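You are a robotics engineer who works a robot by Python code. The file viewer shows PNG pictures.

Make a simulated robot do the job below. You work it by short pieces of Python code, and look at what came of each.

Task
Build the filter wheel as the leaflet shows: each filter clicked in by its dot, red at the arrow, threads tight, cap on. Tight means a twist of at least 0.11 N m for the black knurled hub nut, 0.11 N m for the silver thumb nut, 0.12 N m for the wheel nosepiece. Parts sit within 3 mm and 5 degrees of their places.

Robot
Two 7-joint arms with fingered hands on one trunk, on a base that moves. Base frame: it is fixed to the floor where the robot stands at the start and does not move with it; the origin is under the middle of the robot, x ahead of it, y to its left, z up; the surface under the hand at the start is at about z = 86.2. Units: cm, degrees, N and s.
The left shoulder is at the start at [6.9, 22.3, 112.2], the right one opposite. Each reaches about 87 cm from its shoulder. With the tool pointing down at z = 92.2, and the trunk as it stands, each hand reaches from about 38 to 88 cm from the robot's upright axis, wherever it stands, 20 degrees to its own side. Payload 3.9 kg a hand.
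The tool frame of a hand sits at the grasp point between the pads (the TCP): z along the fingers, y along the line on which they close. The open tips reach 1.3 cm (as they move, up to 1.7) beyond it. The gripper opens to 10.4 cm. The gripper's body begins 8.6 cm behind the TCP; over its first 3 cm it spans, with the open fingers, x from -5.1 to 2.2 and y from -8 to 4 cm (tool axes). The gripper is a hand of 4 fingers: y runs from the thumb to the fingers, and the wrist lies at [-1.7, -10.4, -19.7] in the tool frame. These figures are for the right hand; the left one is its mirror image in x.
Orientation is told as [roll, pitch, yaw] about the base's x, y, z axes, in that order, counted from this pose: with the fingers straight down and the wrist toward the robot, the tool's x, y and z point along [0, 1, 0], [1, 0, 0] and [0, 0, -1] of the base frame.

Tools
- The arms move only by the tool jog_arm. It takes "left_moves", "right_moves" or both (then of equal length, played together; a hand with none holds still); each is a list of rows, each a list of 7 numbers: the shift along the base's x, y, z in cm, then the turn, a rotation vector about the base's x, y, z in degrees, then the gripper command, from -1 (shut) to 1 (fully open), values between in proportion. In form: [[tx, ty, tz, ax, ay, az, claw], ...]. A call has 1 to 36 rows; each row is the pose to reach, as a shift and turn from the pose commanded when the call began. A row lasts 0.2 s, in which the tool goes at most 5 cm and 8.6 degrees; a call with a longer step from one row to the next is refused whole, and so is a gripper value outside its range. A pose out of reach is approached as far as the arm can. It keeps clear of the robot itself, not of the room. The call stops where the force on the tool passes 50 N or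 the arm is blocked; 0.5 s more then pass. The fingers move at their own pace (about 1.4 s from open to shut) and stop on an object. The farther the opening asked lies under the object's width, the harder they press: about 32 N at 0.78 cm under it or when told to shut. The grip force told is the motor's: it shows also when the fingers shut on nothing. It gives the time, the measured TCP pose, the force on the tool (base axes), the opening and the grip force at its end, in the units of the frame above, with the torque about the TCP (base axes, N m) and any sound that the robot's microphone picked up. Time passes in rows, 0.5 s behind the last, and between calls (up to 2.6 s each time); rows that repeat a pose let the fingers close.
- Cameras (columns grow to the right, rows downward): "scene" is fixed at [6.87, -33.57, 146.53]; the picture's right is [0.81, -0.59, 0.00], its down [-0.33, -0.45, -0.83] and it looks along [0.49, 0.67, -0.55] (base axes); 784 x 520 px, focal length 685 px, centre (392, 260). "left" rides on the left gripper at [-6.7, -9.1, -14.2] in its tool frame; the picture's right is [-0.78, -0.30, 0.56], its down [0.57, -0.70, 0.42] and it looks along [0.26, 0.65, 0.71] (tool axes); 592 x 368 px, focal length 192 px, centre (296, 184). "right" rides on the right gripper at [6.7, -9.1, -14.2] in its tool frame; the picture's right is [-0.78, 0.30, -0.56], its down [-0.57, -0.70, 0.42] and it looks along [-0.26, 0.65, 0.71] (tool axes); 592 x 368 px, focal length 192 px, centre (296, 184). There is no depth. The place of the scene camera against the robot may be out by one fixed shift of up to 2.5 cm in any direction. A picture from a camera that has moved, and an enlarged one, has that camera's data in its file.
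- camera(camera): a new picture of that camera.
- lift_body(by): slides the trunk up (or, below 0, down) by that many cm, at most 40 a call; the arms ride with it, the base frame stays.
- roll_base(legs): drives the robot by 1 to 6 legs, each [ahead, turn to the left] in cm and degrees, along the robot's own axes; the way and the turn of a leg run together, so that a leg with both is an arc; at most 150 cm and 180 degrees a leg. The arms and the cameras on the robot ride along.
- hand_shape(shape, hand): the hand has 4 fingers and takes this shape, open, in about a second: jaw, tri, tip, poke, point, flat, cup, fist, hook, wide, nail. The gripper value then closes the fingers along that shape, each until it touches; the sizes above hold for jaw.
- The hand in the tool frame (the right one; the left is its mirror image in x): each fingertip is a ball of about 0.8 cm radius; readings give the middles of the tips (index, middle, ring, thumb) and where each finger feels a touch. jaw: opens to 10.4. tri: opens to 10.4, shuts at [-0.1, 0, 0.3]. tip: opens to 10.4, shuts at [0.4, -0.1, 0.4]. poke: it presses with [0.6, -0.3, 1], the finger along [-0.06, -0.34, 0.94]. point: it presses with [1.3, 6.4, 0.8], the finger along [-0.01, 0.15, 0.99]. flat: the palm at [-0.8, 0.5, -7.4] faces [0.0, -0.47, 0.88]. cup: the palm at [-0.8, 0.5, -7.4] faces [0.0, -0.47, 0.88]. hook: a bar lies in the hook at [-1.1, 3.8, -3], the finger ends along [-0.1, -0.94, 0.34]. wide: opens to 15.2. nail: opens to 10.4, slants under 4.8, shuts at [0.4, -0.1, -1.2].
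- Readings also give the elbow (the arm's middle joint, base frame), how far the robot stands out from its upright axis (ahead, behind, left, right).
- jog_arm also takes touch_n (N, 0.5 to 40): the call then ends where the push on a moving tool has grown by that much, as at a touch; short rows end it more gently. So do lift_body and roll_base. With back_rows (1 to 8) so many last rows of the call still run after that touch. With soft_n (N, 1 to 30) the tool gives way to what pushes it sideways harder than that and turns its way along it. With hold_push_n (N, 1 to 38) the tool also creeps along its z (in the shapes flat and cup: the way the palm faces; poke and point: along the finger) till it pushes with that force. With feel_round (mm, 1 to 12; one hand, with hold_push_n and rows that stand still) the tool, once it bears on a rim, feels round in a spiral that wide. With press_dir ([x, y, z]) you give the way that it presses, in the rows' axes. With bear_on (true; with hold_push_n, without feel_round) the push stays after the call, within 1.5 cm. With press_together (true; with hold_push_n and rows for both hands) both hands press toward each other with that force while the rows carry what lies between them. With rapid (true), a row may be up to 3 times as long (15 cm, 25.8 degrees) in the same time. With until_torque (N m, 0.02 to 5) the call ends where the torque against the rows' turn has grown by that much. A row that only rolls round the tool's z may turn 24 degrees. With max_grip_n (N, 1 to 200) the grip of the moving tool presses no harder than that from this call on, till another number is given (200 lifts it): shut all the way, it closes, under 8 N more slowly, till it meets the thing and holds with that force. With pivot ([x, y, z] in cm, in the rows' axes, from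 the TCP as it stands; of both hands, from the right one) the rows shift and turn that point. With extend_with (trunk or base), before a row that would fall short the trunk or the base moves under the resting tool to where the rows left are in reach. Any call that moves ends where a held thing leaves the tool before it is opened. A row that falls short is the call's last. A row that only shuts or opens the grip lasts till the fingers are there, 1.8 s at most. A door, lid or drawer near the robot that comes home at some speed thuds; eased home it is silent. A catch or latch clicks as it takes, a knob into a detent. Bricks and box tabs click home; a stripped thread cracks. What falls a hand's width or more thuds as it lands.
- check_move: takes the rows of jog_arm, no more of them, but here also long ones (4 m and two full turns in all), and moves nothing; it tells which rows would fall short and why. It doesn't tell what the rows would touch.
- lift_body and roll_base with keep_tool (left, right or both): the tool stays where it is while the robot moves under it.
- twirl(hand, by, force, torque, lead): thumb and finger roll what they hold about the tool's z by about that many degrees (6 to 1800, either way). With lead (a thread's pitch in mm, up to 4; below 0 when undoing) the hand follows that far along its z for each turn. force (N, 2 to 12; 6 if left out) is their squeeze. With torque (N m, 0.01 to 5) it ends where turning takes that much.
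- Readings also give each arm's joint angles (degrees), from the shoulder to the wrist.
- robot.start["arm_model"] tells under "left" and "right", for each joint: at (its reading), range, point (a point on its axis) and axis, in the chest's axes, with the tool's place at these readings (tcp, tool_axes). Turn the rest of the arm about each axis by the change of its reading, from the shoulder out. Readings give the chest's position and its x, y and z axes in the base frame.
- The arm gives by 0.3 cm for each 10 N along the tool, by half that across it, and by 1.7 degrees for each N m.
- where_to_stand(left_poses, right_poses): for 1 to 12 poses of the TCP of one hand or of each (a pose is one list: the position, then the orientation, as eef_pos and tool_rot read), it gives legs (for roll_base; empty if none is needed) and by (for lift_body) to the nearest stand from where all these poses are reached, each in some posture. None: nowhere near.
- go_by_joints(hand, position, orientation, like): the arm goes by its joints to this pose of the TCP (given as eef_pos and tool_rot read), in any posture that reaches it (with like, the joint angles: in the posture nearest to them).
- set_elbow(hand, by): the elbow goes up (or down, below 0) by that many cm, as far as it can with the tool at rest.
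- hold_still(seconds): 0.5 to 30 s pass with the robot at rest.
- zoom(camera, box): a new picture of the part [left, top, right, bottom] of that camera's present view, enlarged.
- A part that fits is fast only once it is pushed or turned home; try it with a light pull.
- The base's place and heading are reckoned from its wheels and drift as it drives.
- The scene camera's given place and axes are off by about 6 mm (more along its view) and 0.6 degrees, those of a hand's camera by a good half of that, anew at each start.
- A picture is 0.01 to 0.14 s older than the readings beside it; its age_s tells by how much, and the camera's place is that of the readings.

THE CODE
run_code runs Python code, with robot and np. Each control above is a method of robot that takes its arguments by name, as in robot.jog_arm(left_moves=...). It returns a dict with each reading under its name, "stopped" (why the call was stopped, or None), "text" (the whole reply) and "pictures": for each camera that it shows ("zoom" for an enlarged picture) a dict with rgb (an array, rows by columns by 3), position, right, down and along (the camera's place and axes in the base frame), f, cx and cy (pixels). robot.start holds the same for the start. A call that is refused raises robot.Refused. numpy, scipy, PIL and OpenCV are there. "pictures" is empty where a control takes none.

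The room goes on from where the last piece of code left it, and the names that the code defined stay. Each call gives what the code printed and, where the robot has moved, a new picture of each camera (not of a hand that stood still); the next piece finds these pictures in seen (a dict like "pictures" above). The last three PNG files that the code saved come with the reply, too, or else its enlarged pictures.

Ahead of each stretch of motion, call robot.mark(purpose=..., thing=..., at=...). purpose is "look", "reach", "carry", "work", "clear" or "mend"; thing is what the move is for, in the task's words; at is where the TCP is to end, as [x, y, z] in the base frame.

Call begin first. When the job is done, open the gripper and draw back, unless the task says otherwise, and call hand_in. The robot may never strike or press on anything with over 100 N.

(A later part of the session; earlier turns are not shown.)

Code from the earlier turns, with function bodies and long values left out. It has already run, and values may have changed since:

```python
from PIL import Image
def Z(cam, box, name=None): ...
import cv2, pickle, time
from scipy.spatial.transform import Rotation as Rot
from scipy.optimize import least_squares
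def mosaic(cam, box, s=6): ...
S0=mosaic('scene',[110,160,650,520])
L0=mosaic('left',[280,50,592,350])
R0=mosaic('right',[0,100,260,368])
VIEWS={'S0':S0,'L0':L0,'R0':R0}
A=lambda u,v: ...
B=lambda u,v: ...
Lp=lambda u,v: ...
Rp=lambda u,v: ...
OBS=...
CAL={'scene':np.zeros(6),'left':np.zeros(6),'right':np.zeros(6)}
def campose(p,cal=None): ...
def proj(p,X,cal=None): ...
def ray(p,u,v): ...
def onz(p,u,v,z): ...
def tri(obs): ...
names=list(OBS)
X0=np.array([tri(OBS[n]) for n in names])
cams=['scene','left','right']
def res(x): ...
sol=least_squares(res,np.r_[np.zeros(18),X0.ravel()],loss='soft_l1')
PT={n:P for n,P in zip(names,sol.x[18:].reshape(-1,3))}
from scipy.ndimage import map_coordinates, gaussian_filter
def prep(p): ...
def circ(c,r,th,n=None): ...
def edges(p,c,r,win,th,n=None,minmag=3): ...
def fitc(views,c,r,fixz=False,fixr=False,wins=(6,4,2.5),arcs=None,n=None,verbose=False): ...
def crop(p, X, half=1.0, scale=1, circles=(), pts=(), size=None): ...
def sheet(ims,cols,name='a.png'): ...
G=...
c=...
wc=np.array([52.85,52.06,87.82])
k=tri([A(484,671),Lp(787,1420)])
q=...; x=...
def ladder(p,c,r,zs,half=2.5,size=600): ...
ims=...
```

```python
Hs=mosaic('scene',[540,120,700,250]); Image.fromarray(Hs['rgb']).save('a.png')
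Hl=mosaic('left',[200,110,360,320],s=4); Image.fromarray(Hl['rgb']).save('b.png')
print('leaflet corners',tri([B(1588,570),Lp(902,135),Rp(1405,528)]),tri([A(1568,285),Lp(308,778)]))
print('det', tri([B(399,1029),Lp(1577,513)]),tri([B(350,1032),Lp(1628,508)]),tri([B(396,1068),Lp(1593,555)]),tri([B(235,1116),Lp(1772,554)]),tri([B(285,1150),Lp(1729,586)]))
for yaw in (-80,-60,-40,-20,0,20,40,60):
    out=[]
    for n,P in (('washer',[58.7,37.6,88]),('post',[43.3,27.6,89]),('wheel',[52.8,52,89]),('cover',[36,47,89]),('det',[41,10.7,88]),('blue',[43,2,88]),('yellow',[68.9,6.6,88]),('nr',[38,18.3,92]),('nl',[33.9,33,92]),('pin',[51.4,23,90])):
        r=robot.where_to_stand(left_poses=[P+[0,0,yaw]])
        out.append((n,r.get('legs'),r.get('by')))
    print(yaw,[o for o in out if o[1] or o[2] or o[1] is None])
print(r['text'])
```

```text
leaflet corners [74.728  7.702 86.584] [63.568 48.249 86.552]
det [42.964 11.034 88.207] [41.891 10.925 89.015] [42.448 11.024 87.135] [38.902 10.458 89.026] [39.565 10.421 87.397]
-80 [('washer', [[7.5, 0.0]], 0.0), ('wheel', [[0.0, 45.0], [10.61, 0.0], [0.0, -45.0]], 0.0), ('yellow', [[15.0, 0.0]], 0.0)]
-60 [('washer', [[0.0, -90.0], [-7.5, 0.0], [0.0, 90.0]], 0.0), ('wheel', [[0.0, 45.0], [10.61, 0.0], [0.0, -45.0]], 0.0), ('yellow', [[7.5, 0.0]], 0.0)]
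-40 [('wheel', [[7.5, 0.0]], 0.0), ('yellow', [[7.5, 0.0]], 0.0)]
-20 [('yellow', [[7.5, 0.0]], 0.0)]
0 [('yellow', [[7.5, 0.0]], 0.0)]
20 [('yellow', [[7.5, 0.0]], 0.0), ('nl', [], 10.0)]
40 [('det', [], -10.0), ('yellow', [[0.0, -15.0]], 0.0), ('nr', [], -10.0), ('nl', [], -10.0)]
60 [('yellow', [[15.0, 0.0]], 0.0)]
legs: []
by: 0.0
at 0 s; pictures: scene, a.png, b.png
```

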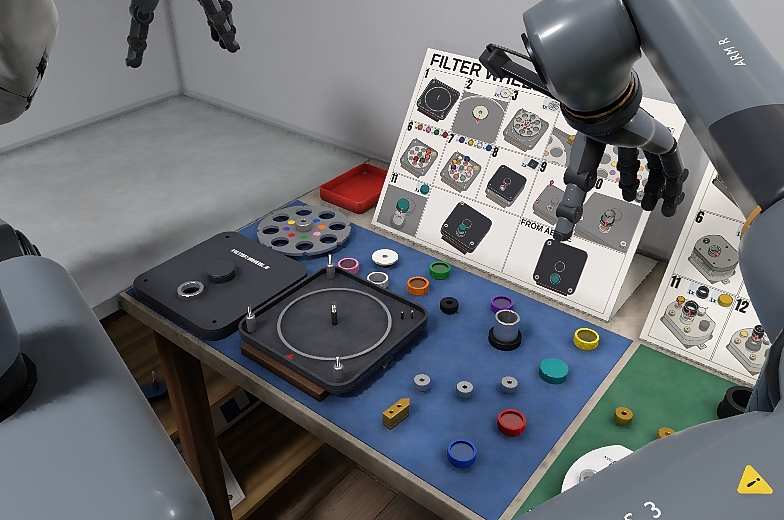

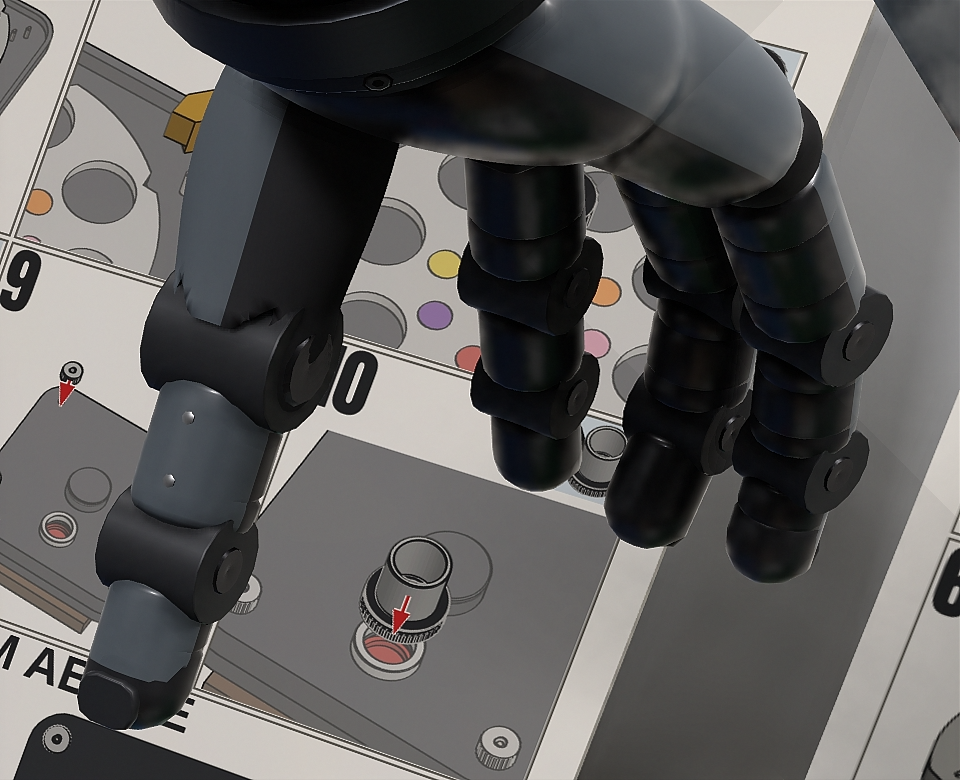

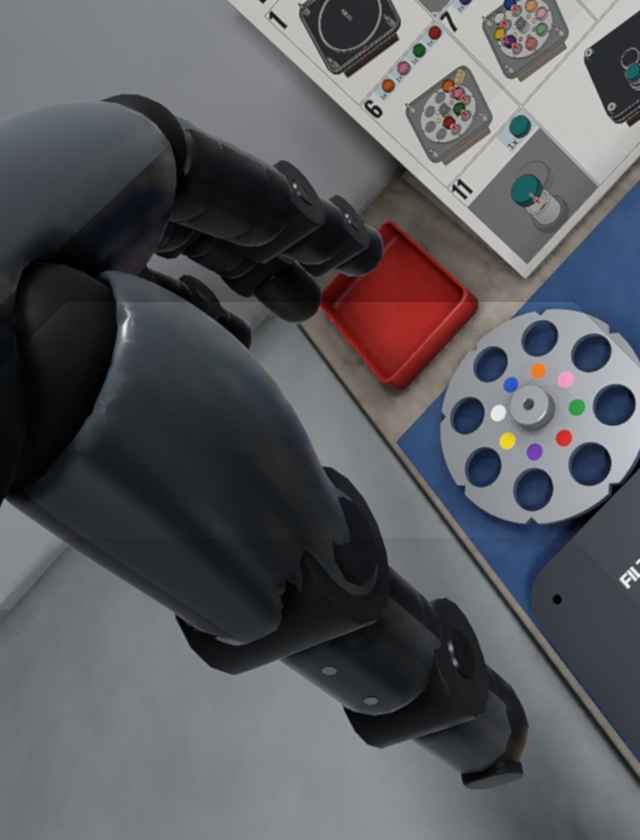

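```python
AM=robot.start['arm_model']
R0m=np.array([[0,1,0],[1,0,0],[0,0,-1.]]).T
def toolR(rpy): return Rot.from_euler('xyz',rpy,degrees=True).as_matrix()@R0m
def fk(hand,q):
    m=AM[hand]; R=np.eye(3); t=np.zeros(3); pts=[]
    for i in range(7):
        a=np.array(m['axis'][i]); p=np.array(m['point'][i]); pts.append(R@p+t)
        Ri=Rot.from_rotvec(a/np.linalg.norm(a)*np.radians(q[i]-m['at'][i])).as_matrix()
        t=R@(p-Ri@p)+t; R=R@Ri
    return R@np.array(m['tcp'])+t, R@np.array(m['tool_axes']).T, np.array(pts)
CH=np.array([-0.06,0.04,112.32])
def ik(hand,P,rpy,q0=None,ch=None):
    m=AM[hand]; lo,hi=np.array(m['range']).T; q0=np.array(m['at'] if q0 is None else q0); Rt=toolR(rpy); ch=CH if ch is None else ch
    def f(q):
        p,R,_=fk(hand,q); s=(2*q-lo-hi)/(hi-lo)
        return np.r_[(p+ch-P)*3,np.degrees(Rot.from_matrix(R@Rt.T).as_rotvec()),0.3*s**4,(q-q0)*0.0005]
    s=least_squares(f,np.clip(q0,lo+.1,hi-.1),bounds=(lo,hi)); q=s.x
    return q,np.linalg.norm(f(q)[:6]),np.min(np.minimum(q-lo,hi-q)),fk(hand,q)[2][3]+ch
LOC={'washer':[58.7,37.6,88],'post':[43.3,27.6,90],'wheel':[52.8,52,89],'cover':[36,47,89],'det':[41,10.7,88],'blue':[43,2,88],'yellow':[68.9,6.6,88],'green':[63.6,30.2,88],'purple':[65,18.5,88],'nr':[38,18.3,92],'nl':[33.9,33,92],'pin':[51.4,23,90]}
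yaws=[-100,-80,-60,-40,-20,0,20,40,60,80,100]
for hand in('left','right'):
    print(hand,yaws)
    for n,P in LOC.items():
        o={}
        for seq in ([0,-20,-40,-60,-80,-100],[0,20,40,60,80,100]):
            q=None
            for y in seq:
                q,e,mg,el=ik(hand,np.array(P),[0,0,y],q); o[y]='%5s'%('X' if e>0.3 else int(mg))
        print('%7s'%n,' '.join(o[y] for y in yaws))
```

```text
left [-100, -80, -60, -40, -20, 0, 20, 40, 60, 80, 100]
 washer    23    33    43    44    36    31    28    28    31    25    21
   post    25    19    11     4     0     0     3     7     3     0     X
  wheel    12    22    33    43    46    38    34    31    31    32    24
  cover    22    26    28    20    12     5     1     0     1     2     7
    det    12     5     0     0     1     4     9     4     0     X     X
   blue    18    11     7     6    10     3     5    10     4     4     0
 yellow    29    44    55    57    53    44    40    33    28    22     X
  green    24    35    46    48    40    37    35    36    31    25    22
 purple    30    41    53    44    39    38    38    34    28    25    21
     nr     8     1     X     X     X     X     X     2     0     X     X
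     nl    15     9     2     X     X     X     X     X     X     X     X
    pin    35    31    22    15    11     9     8     8    12    16     4
right [-100, -80, -60, -40, -20, 0, 20, 40, 60, 80, 100]
 washer     X     X     X     X     X     X     X     X     X     X     X
   post     X     X     X     2    11    20    27    32    22     X     X
  wheel     X     X     X     X     X     X     X     X     X     X     X
  cover     X     X     X     X     X     X     X     X     X     X     X
    det    18    22    27    32    38    36    31    30    30     X     X
   blue    22    26    29    33    30    24    21    22    10     X     7
 yellow     X     X     X    27    38    46    26     X     X     X     X
  green     X     X     X     X     X     X     X     X     X     X     X
 purple     X     X     X     X    13    25    32     2     X     X     X
     nr    11    14    19    24    30    37    41    38    36     X     X
     nl     X     X     X     X     0     9    16    22    26     3     X
    pin     X     X     X    10    20    28    35    37     3     X     X
at 0 s; pictures: none, as the robot has not moved
```

```python
LOC['port']=[38.05,26.2,93]; LOC['redh']=[38.05,26.2,90]
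for dch in ([0,0,12],[0,0,20],[-10,0,0]):
    print(dch,yaws)
    for n,P in LOC.items():
        o={}
        for seq in ([0,-20,-40,-60,-80,-100],[0,20,40,60,80,100]):
            q=None
            for y in seq:
                q,e,mg,el=ik('left',np.array(P),[0,0,y],q,CH+dch); o[y]='%5s'%('X' if e>0.3 else int(mg))
        print('%7s'%n,' '.join(o[y] for y in yaws))
r=robot.check_move(left_moves=[[22,-10.7,-20,0,0,-60,0],[22,-10.7,-32,0,0,-60,0]]); print(r['text'])
r=robot.check_move(left_moves=[[16,3.7,-20,0,0,-60,0],[16,3.7,-31,0,0,-60,0]]); print(r['text'])
r=robot.check_move(left_moves=[[6.6,-20.7,-20,0,0,-50,0],[6.6,-20.7,-31,0,0,-50,0]]); print(r['text'])
r=robot.check_move(left_moves=[[1.3,-30,-20,0,0,-60,0],[1.3,-30,-28,0,0,-60,0]]); print(r['text'])
```

```text
[0, 0, 12] [-100, -80, -60, -40, -20, 0, 20, 40, 60, 80, 100]
 washer    27    37    48    52    45    41    39    39    35    28    23
   post    31    24    17    12     9     8    11    15    16     8     1
  wheel    12    27    38    49    53    46    42    41    41    36    29
  cover    31    36    34    26    19    14    12    12    15    20    14
    det    20    14    11     9    10    13    19    19    10     1     X
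   blue    26    21    17    17    20    24    21    12     3     X     X
 yellow     X    44    53    57    55    47    42    34    29     X     X
  green    27    40    51    57    50    48    46    41    33    27    23
 purple    34    46    58    54    50    49    44    35    28    25    20
     nr    12     6     1     0     0     0     5    11    11     2     X
     nl    19    13     7     1     X     X     X     0     4    10     3
    pin    41    37    29    23    20    19    24    21    14     7     0
   port    17    11     5     0     0     X     0     5    11     6     0
   redh    19    13     7     3     1     1     3     8    14     8     0
[0, 0, 20] [-100, -80, -60, -40, -20, 0, 20, 40, 60, 80, 100]
 washer     X    39    50    61    55    53    52    46    35    28    22
   post    57    50    41    23    20    18    20    25    25    16     7
  wheel     X     X    40    51    61    56    53    53    45    35    28
  cover    35    40    41    35    29    24    22    23    26    30    20
    det    29    24    20    19    20    24    29    27    17     7     0
   blue    36    30    27    27    29    34    29    20    11     1     X
 yellow     X     X    44    49    48    41    40    35    23     X     X
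  green     X    39    53    64    61    55    54    42    33    26    22
 purple     X    48    59    62    59    49    48    37    27    21    19
     nr    20    15    11     8     8    10    14    20    19    10     1
     nl    25    21    15    10     6     5     7     9    14    19    10
    pin    44    45    37    32    30    30    33    31    22    13     6
   port    42    36    28    16    10     6    10    14    20    13     4
   redh    46    40    32    21    15    11    14    18    24    16     7
[-10, 0, 0] [-100, -80, -60, -40, -20, 0, 20, 40, 60, 80, 100]
 washer     X     X    38    50    58    52    52    45    36    29    23
   post    31    39    30    22    16    13    12    12    16    21    10
  wheel     X     X    20    41    52    54    53    51    44    34    27
  cover    22    29    37    35    26    19    16    15    15    16    19
    det    34    25    18    14    11    11    11    14    18     6     2
   blue    42    32    25    21    19    20    22    28    18    10     4
 yellow     X     X     X    33    47    42    41     X     X     X     X
  green     X     X    32    52    58    50    51    43    35    28     X
 purple     X     X    42    56    59    48    46    39    32    23     X
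     nr    28    20    12     6     3     2     1     2     7     9     0
     nl    29    26    18    10     3     0     0     0     0     1     8
    pin    30    40    46    36    30    28    27    30    27    24    17
   port    32    26    18    10     5     2     1     1     4    10     4
   redh    34    26    18    11     6     3     3     3     5    11     2
every row is in reach
left fingertips at the last pose, as now bent (base frame): [[60.5, 31.9, 88.2], [62.5, 33.0, 88.1], [64.6, 34.2, 88.5], [55.6, 42.8, 88.4]]
every row is in reach
left fingertips at the last pose, as now bent (base frame): [[54.5, 46.3, 89.2], [56.5, 47.4, 89.1], [58.6, 48.6, 89.5], [49.6, 57.2, 89.4]]
every row is in reach
left fingertips at the last pose, as now bent (base frame): [[46.0, 22.4, 89.2], [47.9, 23.8, 89.1], [49.7, 25.3, 89.5], [39.3, 32.2, 89.4]]
left hand would fall short: row 2 (row 2: joint 1, 4 at its end (1 is at the shoulder); short by 8.1 cm and 0.0 degrees; another posture of the arm reaches the last pose; with extend_with the robot looks for a place from which the rows are in reach)
left fingertips at the last pose, as now bent (base frame): [[39.8, 12.6, 92.2], [41.8, 13.7, 92.1], [43.9, 14.9, 92.5], [34.9, 23.5, 92.4]]
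at 0 s; pictures: scene
```

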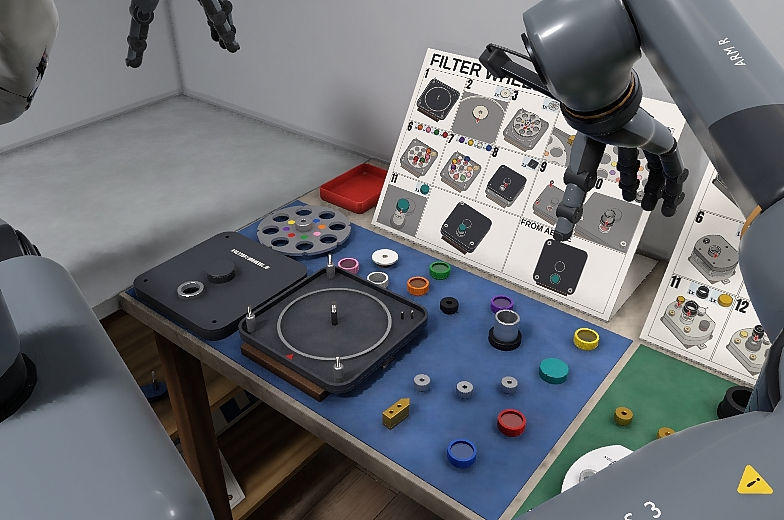

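```python
LAST=dict(robot.start); LOG=[]
def keep(r,show=True,hand='left'):
    global LAST
    LAST={**LAST,**{k:v for k,v in r.items() if k!='pictures'}}; LOG.append({k:v for k,v in r.items() if k!='pictures'})
    if show: print(r['text'])
    return r
robot.mark(purpose='reach',thing='washer',at=[58.7,37.6,87.9])
r=keep(robot.roll_base(legs=[[-10,0]],keep_tool='left'))
r=keep(robot.hand_shape(shape='tip',hand='left'))
```

```text
time_s: 2.9
left_eef_pos: [36.67, 48.45, 120.26]
left_tool_rot: [0.0, 0.0, 0.1]
left_ft_force: [-0.5, 0.5, 0.7]
left_torque: [-0.01, 0.04, 0.04]
left_gripper_width: 10.38
left_gripper_force: 0.0
left_shape: jaw
left_fingertips: [[-1.23, 5.87, 0.26], [1.03, 5.98, 0.46], [3.42, 6.02, 0.05], [-0.05, -6.03, 0.1]]
left_joint angles: [-0.7, 96.3, 41.8, 102.3, 95.9, -92.7, 16.3]
left_elbow: [-0.81, 51.15, 117.35]
right_eef_pos: [50.72, 2.3, 110.8]
right_tool_rot: [0.0, 0.1, 0.1]
right_ft_force: [0.2, 0.0, -0.1]
right_torque: [0.0, -0.01, 0.01]
right_gripper_width: 10.35
right_gripper_force: 0.1
right_shape: jaw
right_fingertips: [[1.23, 5.99, 0.35], [-1.13, 5.98, 0.41], [-3.46, 5.9, -0.01], [-0.06, -5.96, 0.15]]
right_joint angles: [100.6, 43.4, -65.2, 78.9, -107.0, 86.0, -123.4]
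right_elbow: [25.45, -29.45, 123.52]
trunk travel left (down, up): [-57.5, 36.5]
robot x, y, heading: [-9.99, 0.11, -0.1]
stands out: [68.4, 23.5, 57.1, 36.6]
chest position: [-9.84, 0.0, 112.19]
chest axes: [[1.0, 0.002, -0.0006], [-0.002, 1.0, -0.0002], [0.0006, 0.0002, 1.0]]
time_s: 3.8
left_eef_pos: [36.55, 48.45, 120.37]
left_tool_rot: [0.0, 0.0, 0.1]
left_ft_force: [0.7, 0.1, 0.8]
left_torque: [0.0, 0.0, -0.01]
left_gripper_width: 9.82
left_gripper_force: 0.1
left_shape: tip
left_fingertips: [[-1.2, 5.87, 0.3], [1.04, -0.3, -4.38], [3.03, -0.68, -5.1], [-0.05, -6.03, 0.1]]
left_joint angles: [-0.7, 96.3, 41.8, 102.3, 95.9, -92.8, 16.3]
left_elbow: [-1.01, 50.93, 117.62]
right_eef_pos: [50.67, 2.31, 110.83]
right_tool_rot: [0.0, 0.1, 0.1]
right_ft_force: [0.6, -0.1, 0.0]
right_torque: [-0.02, 0.01, 0.01]
right_gripper_width: 10.35
right_gripper_force: 0.0
right_shape: jaw
right_fingertips: [[1.23, 5.99, 0.35], [-1.13, 5.98, 0.41], [-3.46, 5.9, -0.01], [-0.06, -5.96, 0.15]]
right_joint angles: [100.6, 43.4, -65.2, 78.8, -107.0, 86.0, -123.5]
right_elbow: [25.6, -29.72, 123.37]
trunk travel left (down, up): [-57.5, 36.5]
robot x, y, heading: [-9.98, 0.11, -0.1]
stands out: [68.3, 23.5, 57.1, 36.6]
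chest position: [-9.89, -0.01, 112.19]
chest axes: [[1.0, 0.0021, -0.0001], [-0.0021, 1.0, -0.0001], [0.0001, 0.0001, 1.0]]
at 4 s; pictures: scene, right, left
```

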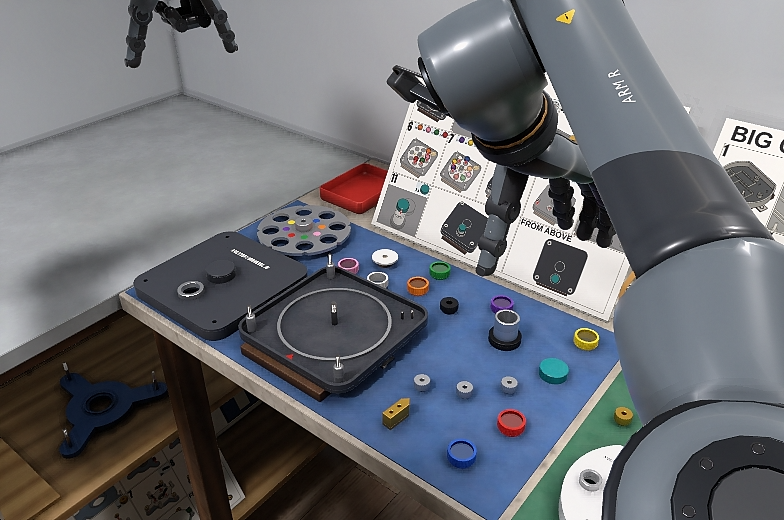

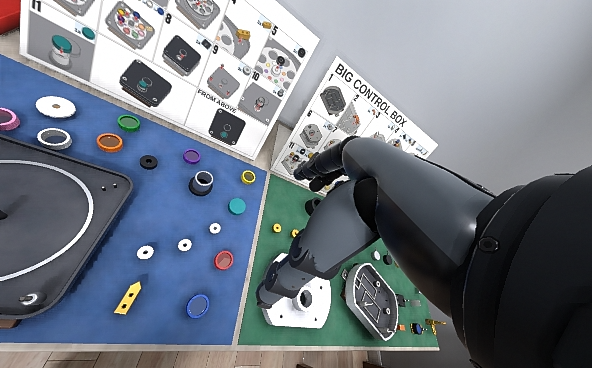

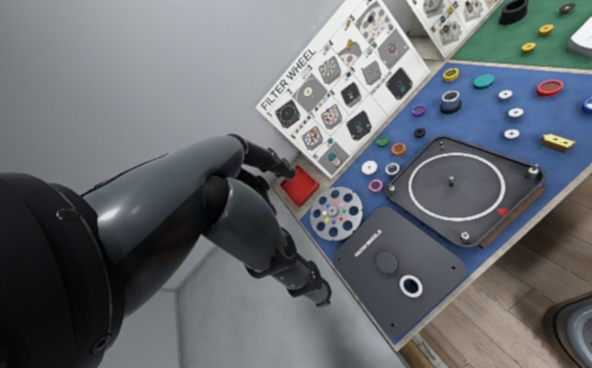

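```python
LM={}
for n in ['pink','white','orange','green','purple','yellow','red','blue']: LM[n]=[(PT[n],1.257),(PT[n],1.54)]
for n,c in (('n1',[46.38,12.992,87.696]),('n2',[49.736,9.028,87.699]),('n3',[54.595,6.456,87.698])): PT[n]=np.array(c); LM[n]=[(PT[n],0.955)]
PT['washer']=np.array([58.70,37.58,87.64]); LM['washer']=[(PT['washer'],2.0),(PT['washer'],0.42)]
PT['hubnut']=np.array([59.04,22.78,87.68]); LM['hubnut']=[(PT['hubnut'],1.257)]
HC=np.array([43.266,27.632,88.664])
x,q=fitc([S0,L0],HC,6.72,wins=(5,3,2),fixz=True); print('ring inner',x,q)
LM['ring']=[(HC,7.095)]
LM['port']=[(np.array([30.783,45.492,88.963]),1.299)]
LM['coverholes']=[(np.array(c),0.295) for c in ([41.322,56.273,88.19],[26.64,52.245,88.19],[30.669,37.562,88.19])]
WC=np.array([52.849,52.063,87.786])
LM['wheel']=[(WC+5.405*np.array([np.cos(a),np.sin(a),0]),1.431) for a in np.radians(-164.63+45*np.arange(8))]
def register(p,keys=None,rng=0.5,verbose=True,prior=(0.3,0.3)):
    cs=[c for k in (keys or LM) for c in LM[k]]; g=prep(p); H,W=g[0].shape
    p['dv']=np.zeros(6) if 'dv' not in p else p['dv']
    pos,Rm=campose(p); use=[]
    for c,r in cs:
        th=np.radians(np.arange(0,360,max(1,6/max(r,1)))); X=circ(c,r,th); uv=proj(p,X)
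        m=((X-pos)@Rm[:,2]>3)&(uv[:,0]>10)&(uv[:,0]<W-10)&(uv[:,1]>10)&(uv[:,1]<H-10)
        if m.sum()>8: use.append((c,r,th[m]))
    X=np.concatenate([circ(c,r,th) for c,r,th in use]); X2=np.concatenate([circ(c,r,th+1e-3) for c,r,th in use])
    t=proj(p,X2)-proj(p,X); t/=np.linalg.norm(t,axis=1)[:,None]; nn=np.stack([t[:,1],-t[:,0]],1)
    if rng>0:
        best=(-1,None); d0=p['dv'].copy()
        for a in np.arange(-rng,rng+.001,0.04):
            for b in np.arange(-rng,rng+.001,0.04):
                uv=proj(p,X-[a,b,0])-0.5; P1=uv+1.8*nn; P2=uv-1.8*nn
                s=np.minimum(np.sqrt(sum((map_coordinates(ch,P1.T[::-1],order=1,mode='nearest')-map_coordinates(ch,P2.T[::-1],order=1,mode='nearest'))**2 for ch in g)),50).sum()
                if s>best[0]: best=(s,(a,b))
        p['dv']=d0+np.r_[best[1],0,0,0,0]
    for w in (6,4,2.5,2):
        E=[edges(p,c,r,w,th,minmag=5) for c,r,th in use]
        XX=np.concatenate([circ(u[0],u[1],e[0]) for u,e in zip(use,E)]); UV=np.concatenate([e[1] for e in E]); NN=np.concatenate([e[2] for e in E])
        def f(d):
            p['dv']=d; return np.r_[np.sum((proj(p,XX)-UV)*NN,1),d[:3]/prior[0],d[3:]/prior[1]]
        s=least_squares(f,p['dv'].copy(),loss='cauchy',f_scale=0.6); rr=f(s.x)[:-6]; p['dv']=s.x
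    if verbose: print('reg',p['cam'],p['dv'],'med',np.median(abs(rr)).round(2),(abs(rr)<1).sum(),len(rr),'of',len(X))
    return p['dv']
R1=mosaic('right',[0,85,275,345]); register(R1); VIEWS['R1']=R1
L1=mosaic('left',[300,60,592,340]); register(L1); VIEWS['L1']=L1
S1=mosaic('scene',[230,230,620,480]); register(S1,rng=0)
sheet([crop(R1,[41,10.7,88],3.2,size=700),crop(S0,[41,10.7,87.6],3.2,size=700),crop(L1,[41,10.7,87.6],3.2,size=700)],3)
```

```text
ring inner [43.164 27.491 88.664  6.823] (0.83, 73, 115)
reg right [-0.092 -0.313  0.013  0.146 -0.113  0.037] med 0.17 1852 1872 of 1873
reg left [-0.19  -0.238 -0.029 -0.079 -0.068 -0.137] med 0.25 2924 2937 of 2940
reg scene [ 0.015  0.015  0.011 -0.005  0.014  0.001] med 0.17 2393 2412 of 2438
at 4 s; pictures: none, as the robot has not moved
```

```python
def topview(p,c,half=3,size=600,z=None):
    c=np.asarray(c,float); k=2*half/size
    yy,xx=np.mgrid[0:size,0:size]
    X=np.stack([c[0]+(xx+.5-size/2)*k,c[1]-(yy+.5-size/2)*k,np.full(xx.shape,c[2])],-1)
    uv=(proj(p,X)-0.5).astype(np.float32)
    return cv2.remap(p['rgb'],uv[...,0],uv[...,1],cv2.INTER_CUBIC)
for n in('det1','det2'):
    x,q=fitc([S1,L1,R1],PT[n],.24,wins=(3,2)); print(n,x,q)
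sheet([crop(R1,[41,10.7,88],3,size=600),crop(S1,[41,10.7,87.6],3,size=600),crop(L1,[41,10.7,87.6],3,size=600)]+[topview(p,[41,10.7,88.2]) for p in (R1,S1,L1)],3)
```

```text
det1 [41.276 10.789 88.196  0.232] (0.46, 259, 347)
det2 [39.968 10.577 88.192  0.249] (0.6, 256, 352)
at 4 s; pictures: a.png
```

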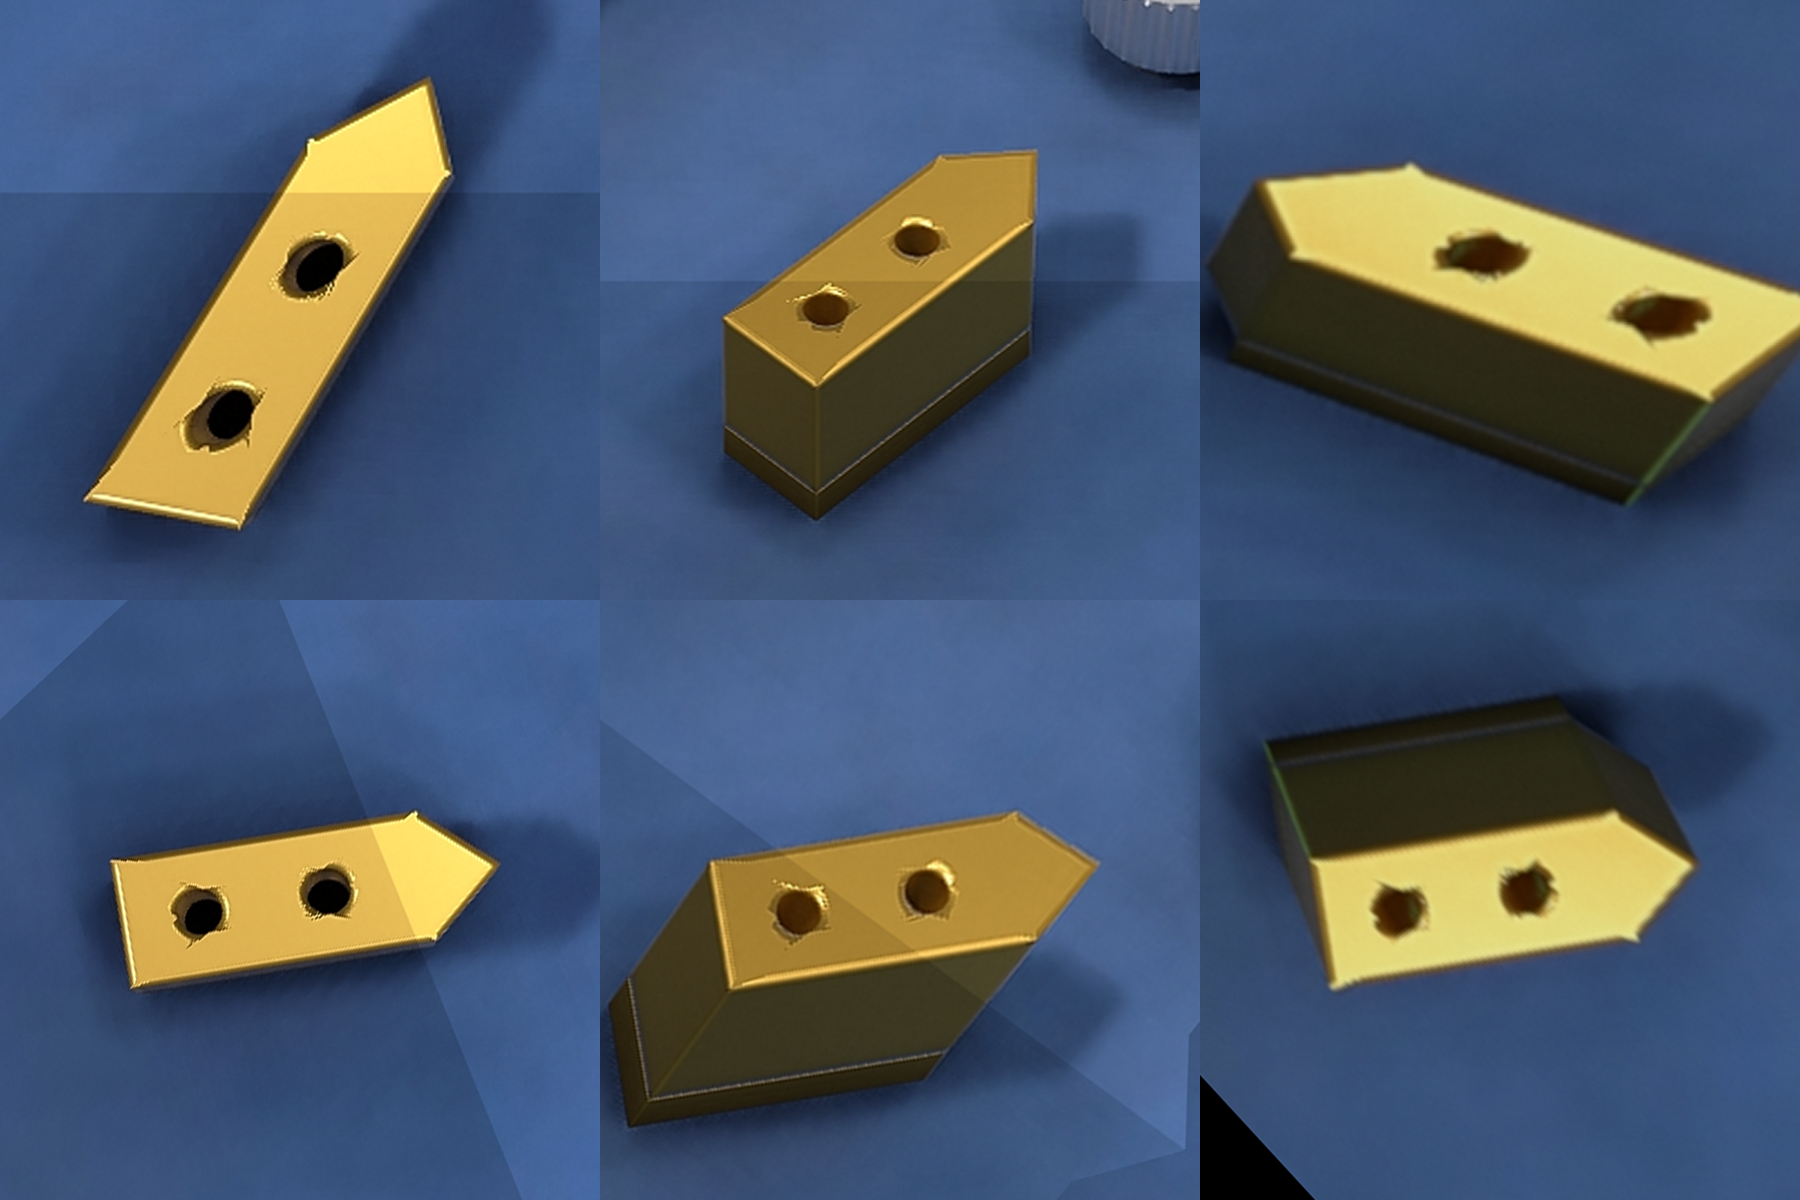

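```python
OFF=np.array([-0.14,-0.27,0.0])      # world = reading + OFF
CMD=dict(p=np.array([36.63,48.42,120.37])+OFF,yaw=0.05,w=10.4)   # left hand, commanded, world frame
def gv(w): return float(np.clip(2*w/10.4-1,-1,1))
def plan(wps,vmax=4.0,wmax=7.5,acc=1.3,rad=4.0,vend=None):
    # wps: list of [x,y,z,yaw,w]; rounded corners, smooth speed; returns rows in absolute terms
    W=np.array(wps,float); pts=[W[0]]
    for i in range(1,len(W)-1):
        a,b,c=W[i-1],W[i],W[i+1]; la=np.linalg.norm((b-a)[:3])+1e-9; lc=np.linalg.norm((c-b)[:3])+1e-9
        ra=min(rad,la*(0.5 if i>1 else 0.6)); rc=min(rad,lc*(0.5 if i<len(W)-2 else 0.6))
        p0=b+(a-b)*ra/la; p2=b+(c-b)*rc/lc
        for t in np.linspace(0,1,15): pts.append((1-t)**2*p0+2*t*(1-t)*b+t*t*p2)
    pts.append(W[-1]); pts=np.array(pts); d=np.diff(pts,axis=0)
    ds=np.maximum(np.linalg.norm(d[:,:3],axis=1),abs(d[:,3])*vmax/wmax)+1e-9; s=np.r_[0,np.cumsum(ds)]; L=s[-1]
    ae=vend or acc
    for n in range(1,200):
        k=np.arange(n); v=np.minimum(np.minimum((k+0.7)*acc,(n-k-0.4)*ae),vmax)
        if v.sum()>=L: break
    ss=np.cumsum(v)*L/v.sum()
    return np.stack([np.interp(ss,s,pts[:,j]) for j in range(5)],1)
def torows(A_):
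    return [[*(a[:3]-CMD['p']).round(4).tolist(),0,0,round(float(a[3]-CMD['yaw']),3),gv(a[4])] for a in A_]
def cur(): return [*CMD['p'],CMD['yaw'],CMD['w']]
def brief(r):
    print('t',r['time_s'],'stop',r['stopped'],'| pos(w)',np.array(r['left_eef_pos'])+OFF,'rot',r['left_tool_rot'],'| cmd',CMD['p'],round(CMD['yaw'],2),'| F',r['left_ft_force'],'T',r['left_torque'],'| w',r['left_gripper_width'],'gf',r['left_gripper_force'])
    known=('time_s','left_eef','left_tool_rot','left_ft_force:','left_torque','left_gripper','left_shape','left_elbow','right_','trunk','robot x','stands out','chest')
    for l in r['text'].split('\n'):
        if not l.startswith(known): print('   ',l)
def run(A_,right=None,**kw):
    A_=np.array(A_,float); rows=torows(A_); assert len(rows)<=36,len(rows)
    args=dict(left_moves=rows,**kw)
    if right is not None: args['right_moves']=right
    r=keep(robot.jog_arm(**args),False)
    CMD['p']=A_[-1,:3].copy(); CMD['yaw']=float(A_[-1,3]); CMD['w']=float(A_[-1,4])
    if r['stopped'] or 'hold_push_n' in kw: print('!! CMD uncertain')
    brief(r); return r
def Ry(yaw): return toolR([0,0,yaw])
def tcp_for(C,yaw,pc): return np.asarray(C,float)-Ry(yaw)@np.asarray(pc,float)
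yaw=-50; T=tcp_for([58.70,37.58,87.48],yaw,[-0.5,0,0.35]); print(T)
A_=plan([cur(),[T[0],T[1],97,yaw,5.3],[T[0],T[1],90.3,yaw,5.3]],rad=6); n=len(A_); print(n)
u=np.arange(1,n+1)/n; u=u*u*(3-2*u)
rr=[[-14*a,-34*a,-4*a,0,0,0,1] for a in u]
print(robot.check_move(left_moves=torows(A_),right_moves=rr)['text'])
print(np.abs(np.diff(np.array(rr)[:,:3],axis=0)).max())
```

```text
[59.083 37.901 87.83 ]
13
left hand would fall short: row 9, 10, 11, 12, 13 (row 9: joint 1, 2 at its end (1 is at the shoulder); short by 2.3 cm and 3.0 degrees; another posture of the arm reaches the last pose; with extend_with the robot looks for a place from which the rows are in reach)
left fingertips at the last pose, as now bent (base frame): [[61.9, 33.0, 90.1], [59.8, 39.1, 94.8], [61.0, 40.7, 95.5], [55.3, 42.8, 90.3]]
right fingertips at the last pose, as now bent (base frame): [[42.6, -30.5, 106.6], [42.7, -32.8, 106.5], [42.6, -35.2, 106.9], [30.7, -31.7, 106.8]]
3.9153390987710512
at 4 s; pictures: scene
```

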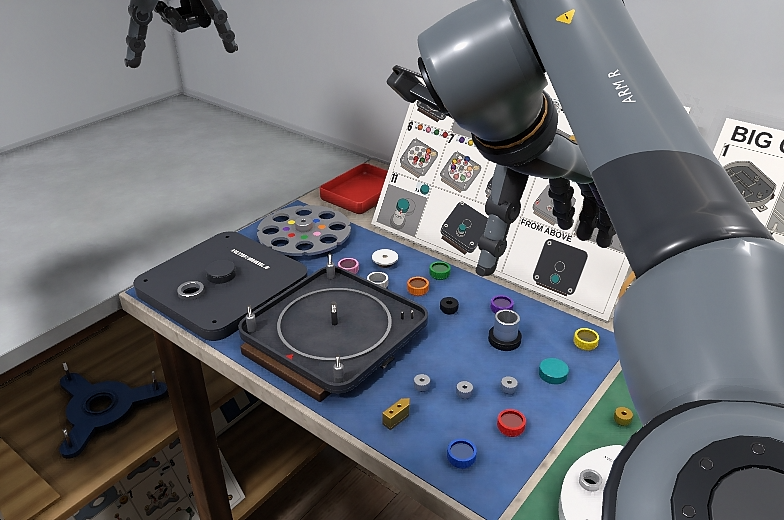

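```python
CH=np.array([-9.9,0,112.2])
qn=np.array(LAST['left_joint angles'])
for seed in ([60,30,-30,80,100,-60,60],[100,43,-65,79,107,-86,123],[30,40,20,90,90,-90,20],qn):
    print('seed',seed)
    for n,P,y in (('washer',[59,37.9,90],-50),('post',[43.3,27.6,92],-50),('wheel',[52.8,52,89],-40),('nr',[38,18.3,92],-60),('det',[41,10.7,88],-80),('pin',[51.4,23,90],60)):
        q,e,mg,el=ik('left',np.array(P),[0,0,y],np.array(seed,float)); print('  ',n,q.round(0),round(e,2),round(mg),el.round(0))
for yaw in (-50,-30,-10):
    T=tcp_for([58.70,37.58,87.48],yaw,[-0.5,0,0.35])
    for wp in ([[T[0],T[1],97,yaw,5.3]],[[42,42,104,-15,7],[T[0],T[1],97,yaw,5.3]],[[54,40,116,-10,7],[T[0],T[1],100,yaw,5.3]]):
        A_=plan([cur()]+wp+[[T[0],T[1],90.3,yaw,5.3]],rad=6)
        print(yaw,wp[0],robot.check_move(left_moves=torows(A_))['text'].split('\n')[0][:150])
```

```text
seed [60, 30, -30, 80, 100, -60, 60]
   washer [ 55.  60. -36.  62.  97. -72. -45.] 0.0 43 [ 19.  43. 108.]
   post [ 20.  79. -15. 119.  93. -62. -14.] 0.0 25 [  5.  50. 108.]
   wheel [ 43.  69. -24.  59.  99. -74. -51.] 0.0 41 [ 13.  47. 108.]
   nr [ 21.  72. -16. 132.  86. -67.  -8.] 0.0 12 [  7.  49. 105.]
   det [ 44.  64. -43. 118.  93. -63. -26.] 0.0 26 [ 15.  45. 106.]
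   pin [  92.   63. -100.  108.   66.  -88.  128.] 0.0 27 [ 22.  39. 120.]
seed [100, 43, -65, 79, 107, -86, 123]
   washer [ 56.  60. -38.  62.  99. -71. -46.] 0.0 44 [ 19.  43. 108.]
   post [ 21.  81. -17. 119.  94. -60. -14.] 0.0 25 [  5.  50. 109.]
   wheel [ 43.  70. -26.  59. 101. -73. -51.] 0.0 42 [ 13.  47. 108.]
   nr [ 21.  74. -17. 132.  87. -66.  -8.] 0.0 12 [  7.  49. 105.]
   det [ 47.  66. -46. 119.  94. -61. -26.] 0.0 25 [ 15.  45. 107.]
   pin [  93.   62. -101.  108.   66.  -87.  128.] 0.0 28 [ 22.  39. 120.]
seed [30, 40, 20, 90, 90, -90, 20]
   washer [ 54.  58. -33.  62.  95. -73. -45.] 0.0 42 [ 19.  42. 107.]
   post [ 19.  76. -13. 118.  91. -65. -14.] 0.0 26 [  5.  50. 107.]
   wheel [ 42.  68. -22.  59.  97. -75. -51.] 0.0 40 [ 13.  46. 107.]
   nr [ 20.  71. -15. 132.  85. -68.  -9.] 0.0 12 [  7.  49. 104.]
   det [ 41.  61. -39. 118.  90. -67. -26.] 0.0 26 [ 15.  45. 104.]
   pin [ 91.  63. -99. 108.  65. -88. 128.] 0.0 27 [ 22.  39. 120.]
seed [ -0.7  96.3  41.8 102.3  95.9 -92.8  16.3]
   washer [ 54.  58. -33.  62.  94. -73. -45.] 0.0 42 [ 19.  42. 107.]
   post [ 19.  77. -13. 118.  91. -64. -14.] 0.0 26 [  5.  50. 107.]
   wheel [ 42.  68. -22.  59.  97. -75. -51.] 0.0 40 [ 13.  46. 107.]
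   nr [ 20.  71. -16. 132.  86. -68.  -9.] 0.0 12 [  7.  49. 104.]
   det [ 41.  61. -39. 118.  90. -67. -26.] 0.0 26 [ 15.  45. 104.]
   pin [-66. 147.  56. 113.  71. -66. 129.] 14.71 0 [ 15.  40. 126.]
-50 [np.float64(59.08302222155949), np.float64(37.901393804843266), 97, -50, 5.3] left hand would fall short: row 9, 10, 11, 12, 13 (row 9: joint 1, 2 at its end (1 is at the shoulder); short by 2.3 cm and 3.0 degrees; another postu
-50 [42, 42, 104, -15, 7] every row is in reach
-50 [54, 40, 116, -10, 7] left hand would fall short: row 10, 11, 12, 13, 14, 15 (row 10: joint 1, 2 at its end (1 is at the shoulder); short by 3.1 cm and 7.0 degrees; another
-30 [np.float64(58.95), np.float64(38.013012701892215), 97, -30, 5.3] left hand would fall short: row 10, 11, 12, 13 (row 10: joint 1, 2 at its end (1 is at the shoulder); short by 2.8 cm and 2.0 degrees; another posture
-30 [42, 42, 104, -15, 7] every row is in reach
-30 [54, 40, 116, -10, 7] left hand would fall short: row 11, 12, 13, 14, 15 (row 11: joint 1, 2 at its end (1 is at the shoulder); short by 3.4 cm and 3.0 degrees; another pos
-10 [np.float64(58.78682408883347), np.float64(38.0724038765061), 97, -10, 5.3] left hand would fall short: row 11, 12, 13 (row 11: joint 1, 2 at its end (1 is at the shoulder); short by 2.8 cm and 0.0 degrees; another posture of 
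-10 [42, 42, 104, -15, 7] every row is in reach
-10 [54, 40, 116, -10, 7] left hand would fall short: row 12, 13, 14, 15 (row 12: joint 1, 2 at its end (1 is at the shoulder); short by 1.3 cm and 0.0 degrees; another posture
at 4 s; pictures: scene
```

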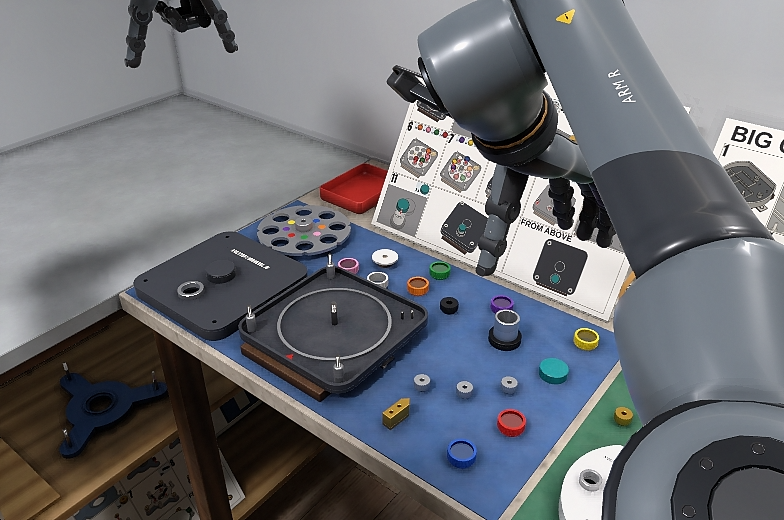

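```python
yaw=-50; T=tcp_for([58.70,37.58,87.48],yaw,[-0.5,0,0.35])
A_=plan([cur(),[41,43,103,-15,7],[T[0],T[1],96.5,yaw,5.3],[T[0],T[1],90.3,yaw,5.3]],rad=7); n=len(A_)
u=np.arange(1,n+1)/n; u=u*u*(3-2*u)
rr=[[-14*a,-34*a,-4*a,0,0,0,1] for a in u]
c=robot.check_move(left_moves=torows(A_),right_moves=rr)['text']; print(n,c.split('\n')[0])
if c.startswith('every row'):
    robot.mark(purpose='reach',thing='washer',at=[float(T[0]),float(T[1]),87.8])
    r=run(A_,right=rr); print(r['text'])
```

```text
14 every row is in reach
t 7.2 stop None | pos(w) [58.86 37.94 90.3 ] rot [0.1, 0.1, -49.9] | cmd [59.083 37.901 90.3  ] -50.0 | F [-0.9, 0.1, -0.8] T [-0.04, 0.0, -0.01] | w 5.21 gf 0.2
    left_fingertips: [[-0.96, 3.34, 0.36], [1.11, -0.35, -4.45], [3.03, -0.66, -5.43], [-0.13, -3.49, 0.3]]
    left_joint angles: [52.5, 55.5, -26.9, 60.9, 89.5, -76.5, -45.7]
    left joints allow a turn about the tool's z of: [20.0, -160.0]
    right joints allow a turn about the tool's z of: [70.0, -10.0]
time_s: 7.2
left_eef_pos: [59.0, 38.21, 90.3]
left_tool_rot: [0.1, 0.1, -49.9]
left_ft_force: [-0.9, 0.1, -0.8]
left_torque: [-0.04, 0.0, -0.01]
left_gripper_width: 5.21
left_gripper_force: 0.2
left_shape: tip
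left_fingertips: [[-0.96, 3.34, 0.36], [1.11, -0.35, -4.45], [3.03, -0.66, -5.43], [-0.13, -3.49, 0.3]]
left_joint angles: [52.5, 55.5, -26.9, 60.9, 89.5, -76.5, -45.7]
left_elbow: [18.86, 41.71, 106.48]
right_eef_pos: [36.64, -31.58, 107.01]
right_tool_rot: [0.0, 0.1, 0.1]
right_ft_force: [-0.3, -0.4, 1.2]
right_torque: [0.02, 0.03, 0.0]
right_gripper_width: 10.38
right_gripper_force: 0.1
right_shape: jaw
right_fingertips: [[1.23, 5.99, 0.35], [-1.13, 5.98, 0.41], [-3.51, 6.08, -0.03], [-0.06, -5.96, 0.15]]
right_joint angles: [72.2, 120.8, -59.3, 120.3, -77.5, 59.1, -155.9]
right_elbow: [-4.62, -48.42, 124.73]
left joints allow a turn about the tool's z of: [20.0, -160.0]
right joints allow a turn about the tool's z of: [70.0, -10.0]
trunk travel left (down, up): [-57.5, 36.5]
robot x, y, heading: [-9.98, 0.11, -0.1]
stands out: [74.9, 23.5, 51.8, 56.0]
chest position: [-9.89, -0.02, 112.23]
chest axes: [[1.0, 0.0022, -0.0001], [-0.0022, 1.0, 0.0], [0.0001, 0.0, 1.0]]
at 7 s; pictures: scene, right, left
```

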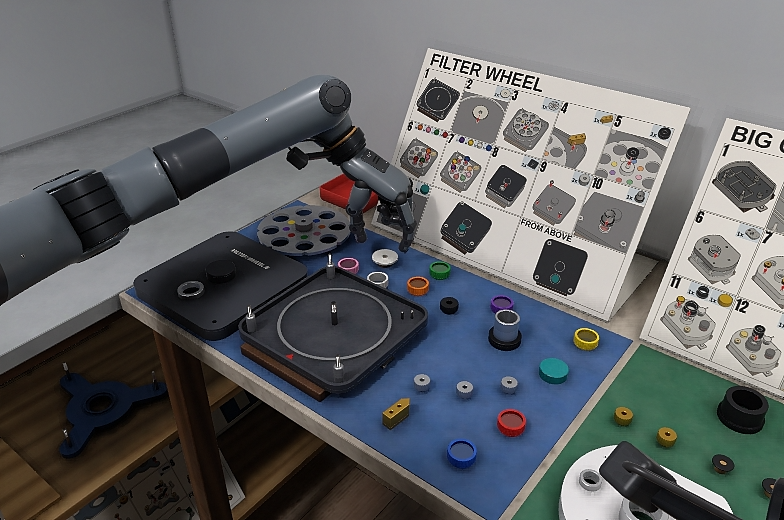

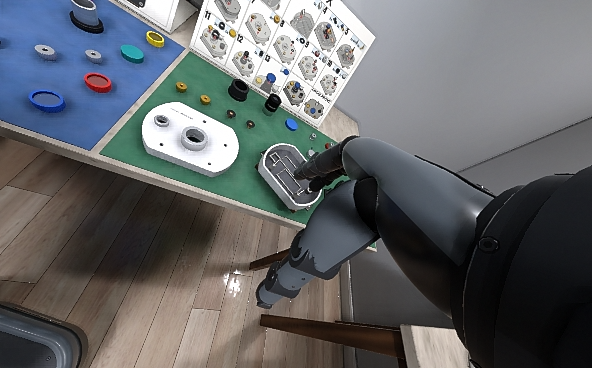

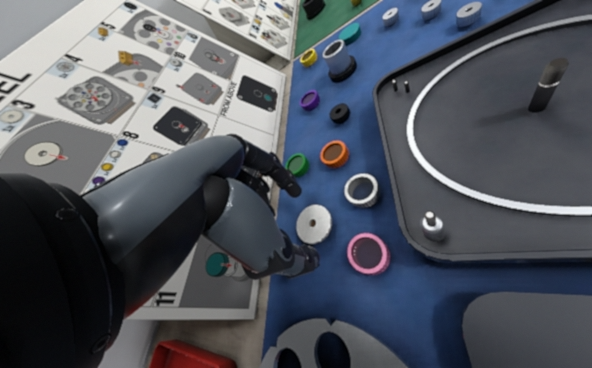

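```python
LF=mosaic('scene',[400,60,690,300]); Image.fromarray(LF['rgb']).save('b.png')
def tips_world(r=None,pose=None):
    r=r or LAST; P=np.array(r['left_eef_pos'])+OFF; Rm=toolR(r['left_tool_rot'])
    if pose is not None: P,Rm=pose
    return np.array([P+Rm@np.array(t) for t in r['left_fingertips']])
L2=mosaic('left',[260,30,592,300]); L2['dv']=np.r_[OFF,0,0,0]; register(L2); VIEWS['L2']=L2; L2['read']=dict(LAST)
S2=mosaic('scene',[320,190,450,290]); VIEWS['S2']=S2
tw=tips_world(); print(tw)
def sph(p,c,r,col=(255,255,0)): return (c,r,col,np.asarray(c)-campose(p)[0])
print('cam in tool',toolR(LAST['left_tool_rot']).T@(L2['position']-np.array(LAST['left_eef_pos'])))
sheet([crop(p,[58.8,37.7,89.5],6,size=900,circles=[sph(p,tw[0],.8),sph(p,tw[3],.8)]) for p in (S2,L2)],2)
```

```text
reg left [-0.178 -0.232 -0.121 -0.006 -0.062 -0.123] med 0.18 1414 1434 of 1463
[[60.277 34.768 89.932]
 [59.483 38.912 94.753]
 [60.751 40.383 95.736]
 [56.513 40.527 90.006]]
cam in tool [ -6.665  -9.188 -14.296]
at 7 s; pictures: b.png, a.png
```

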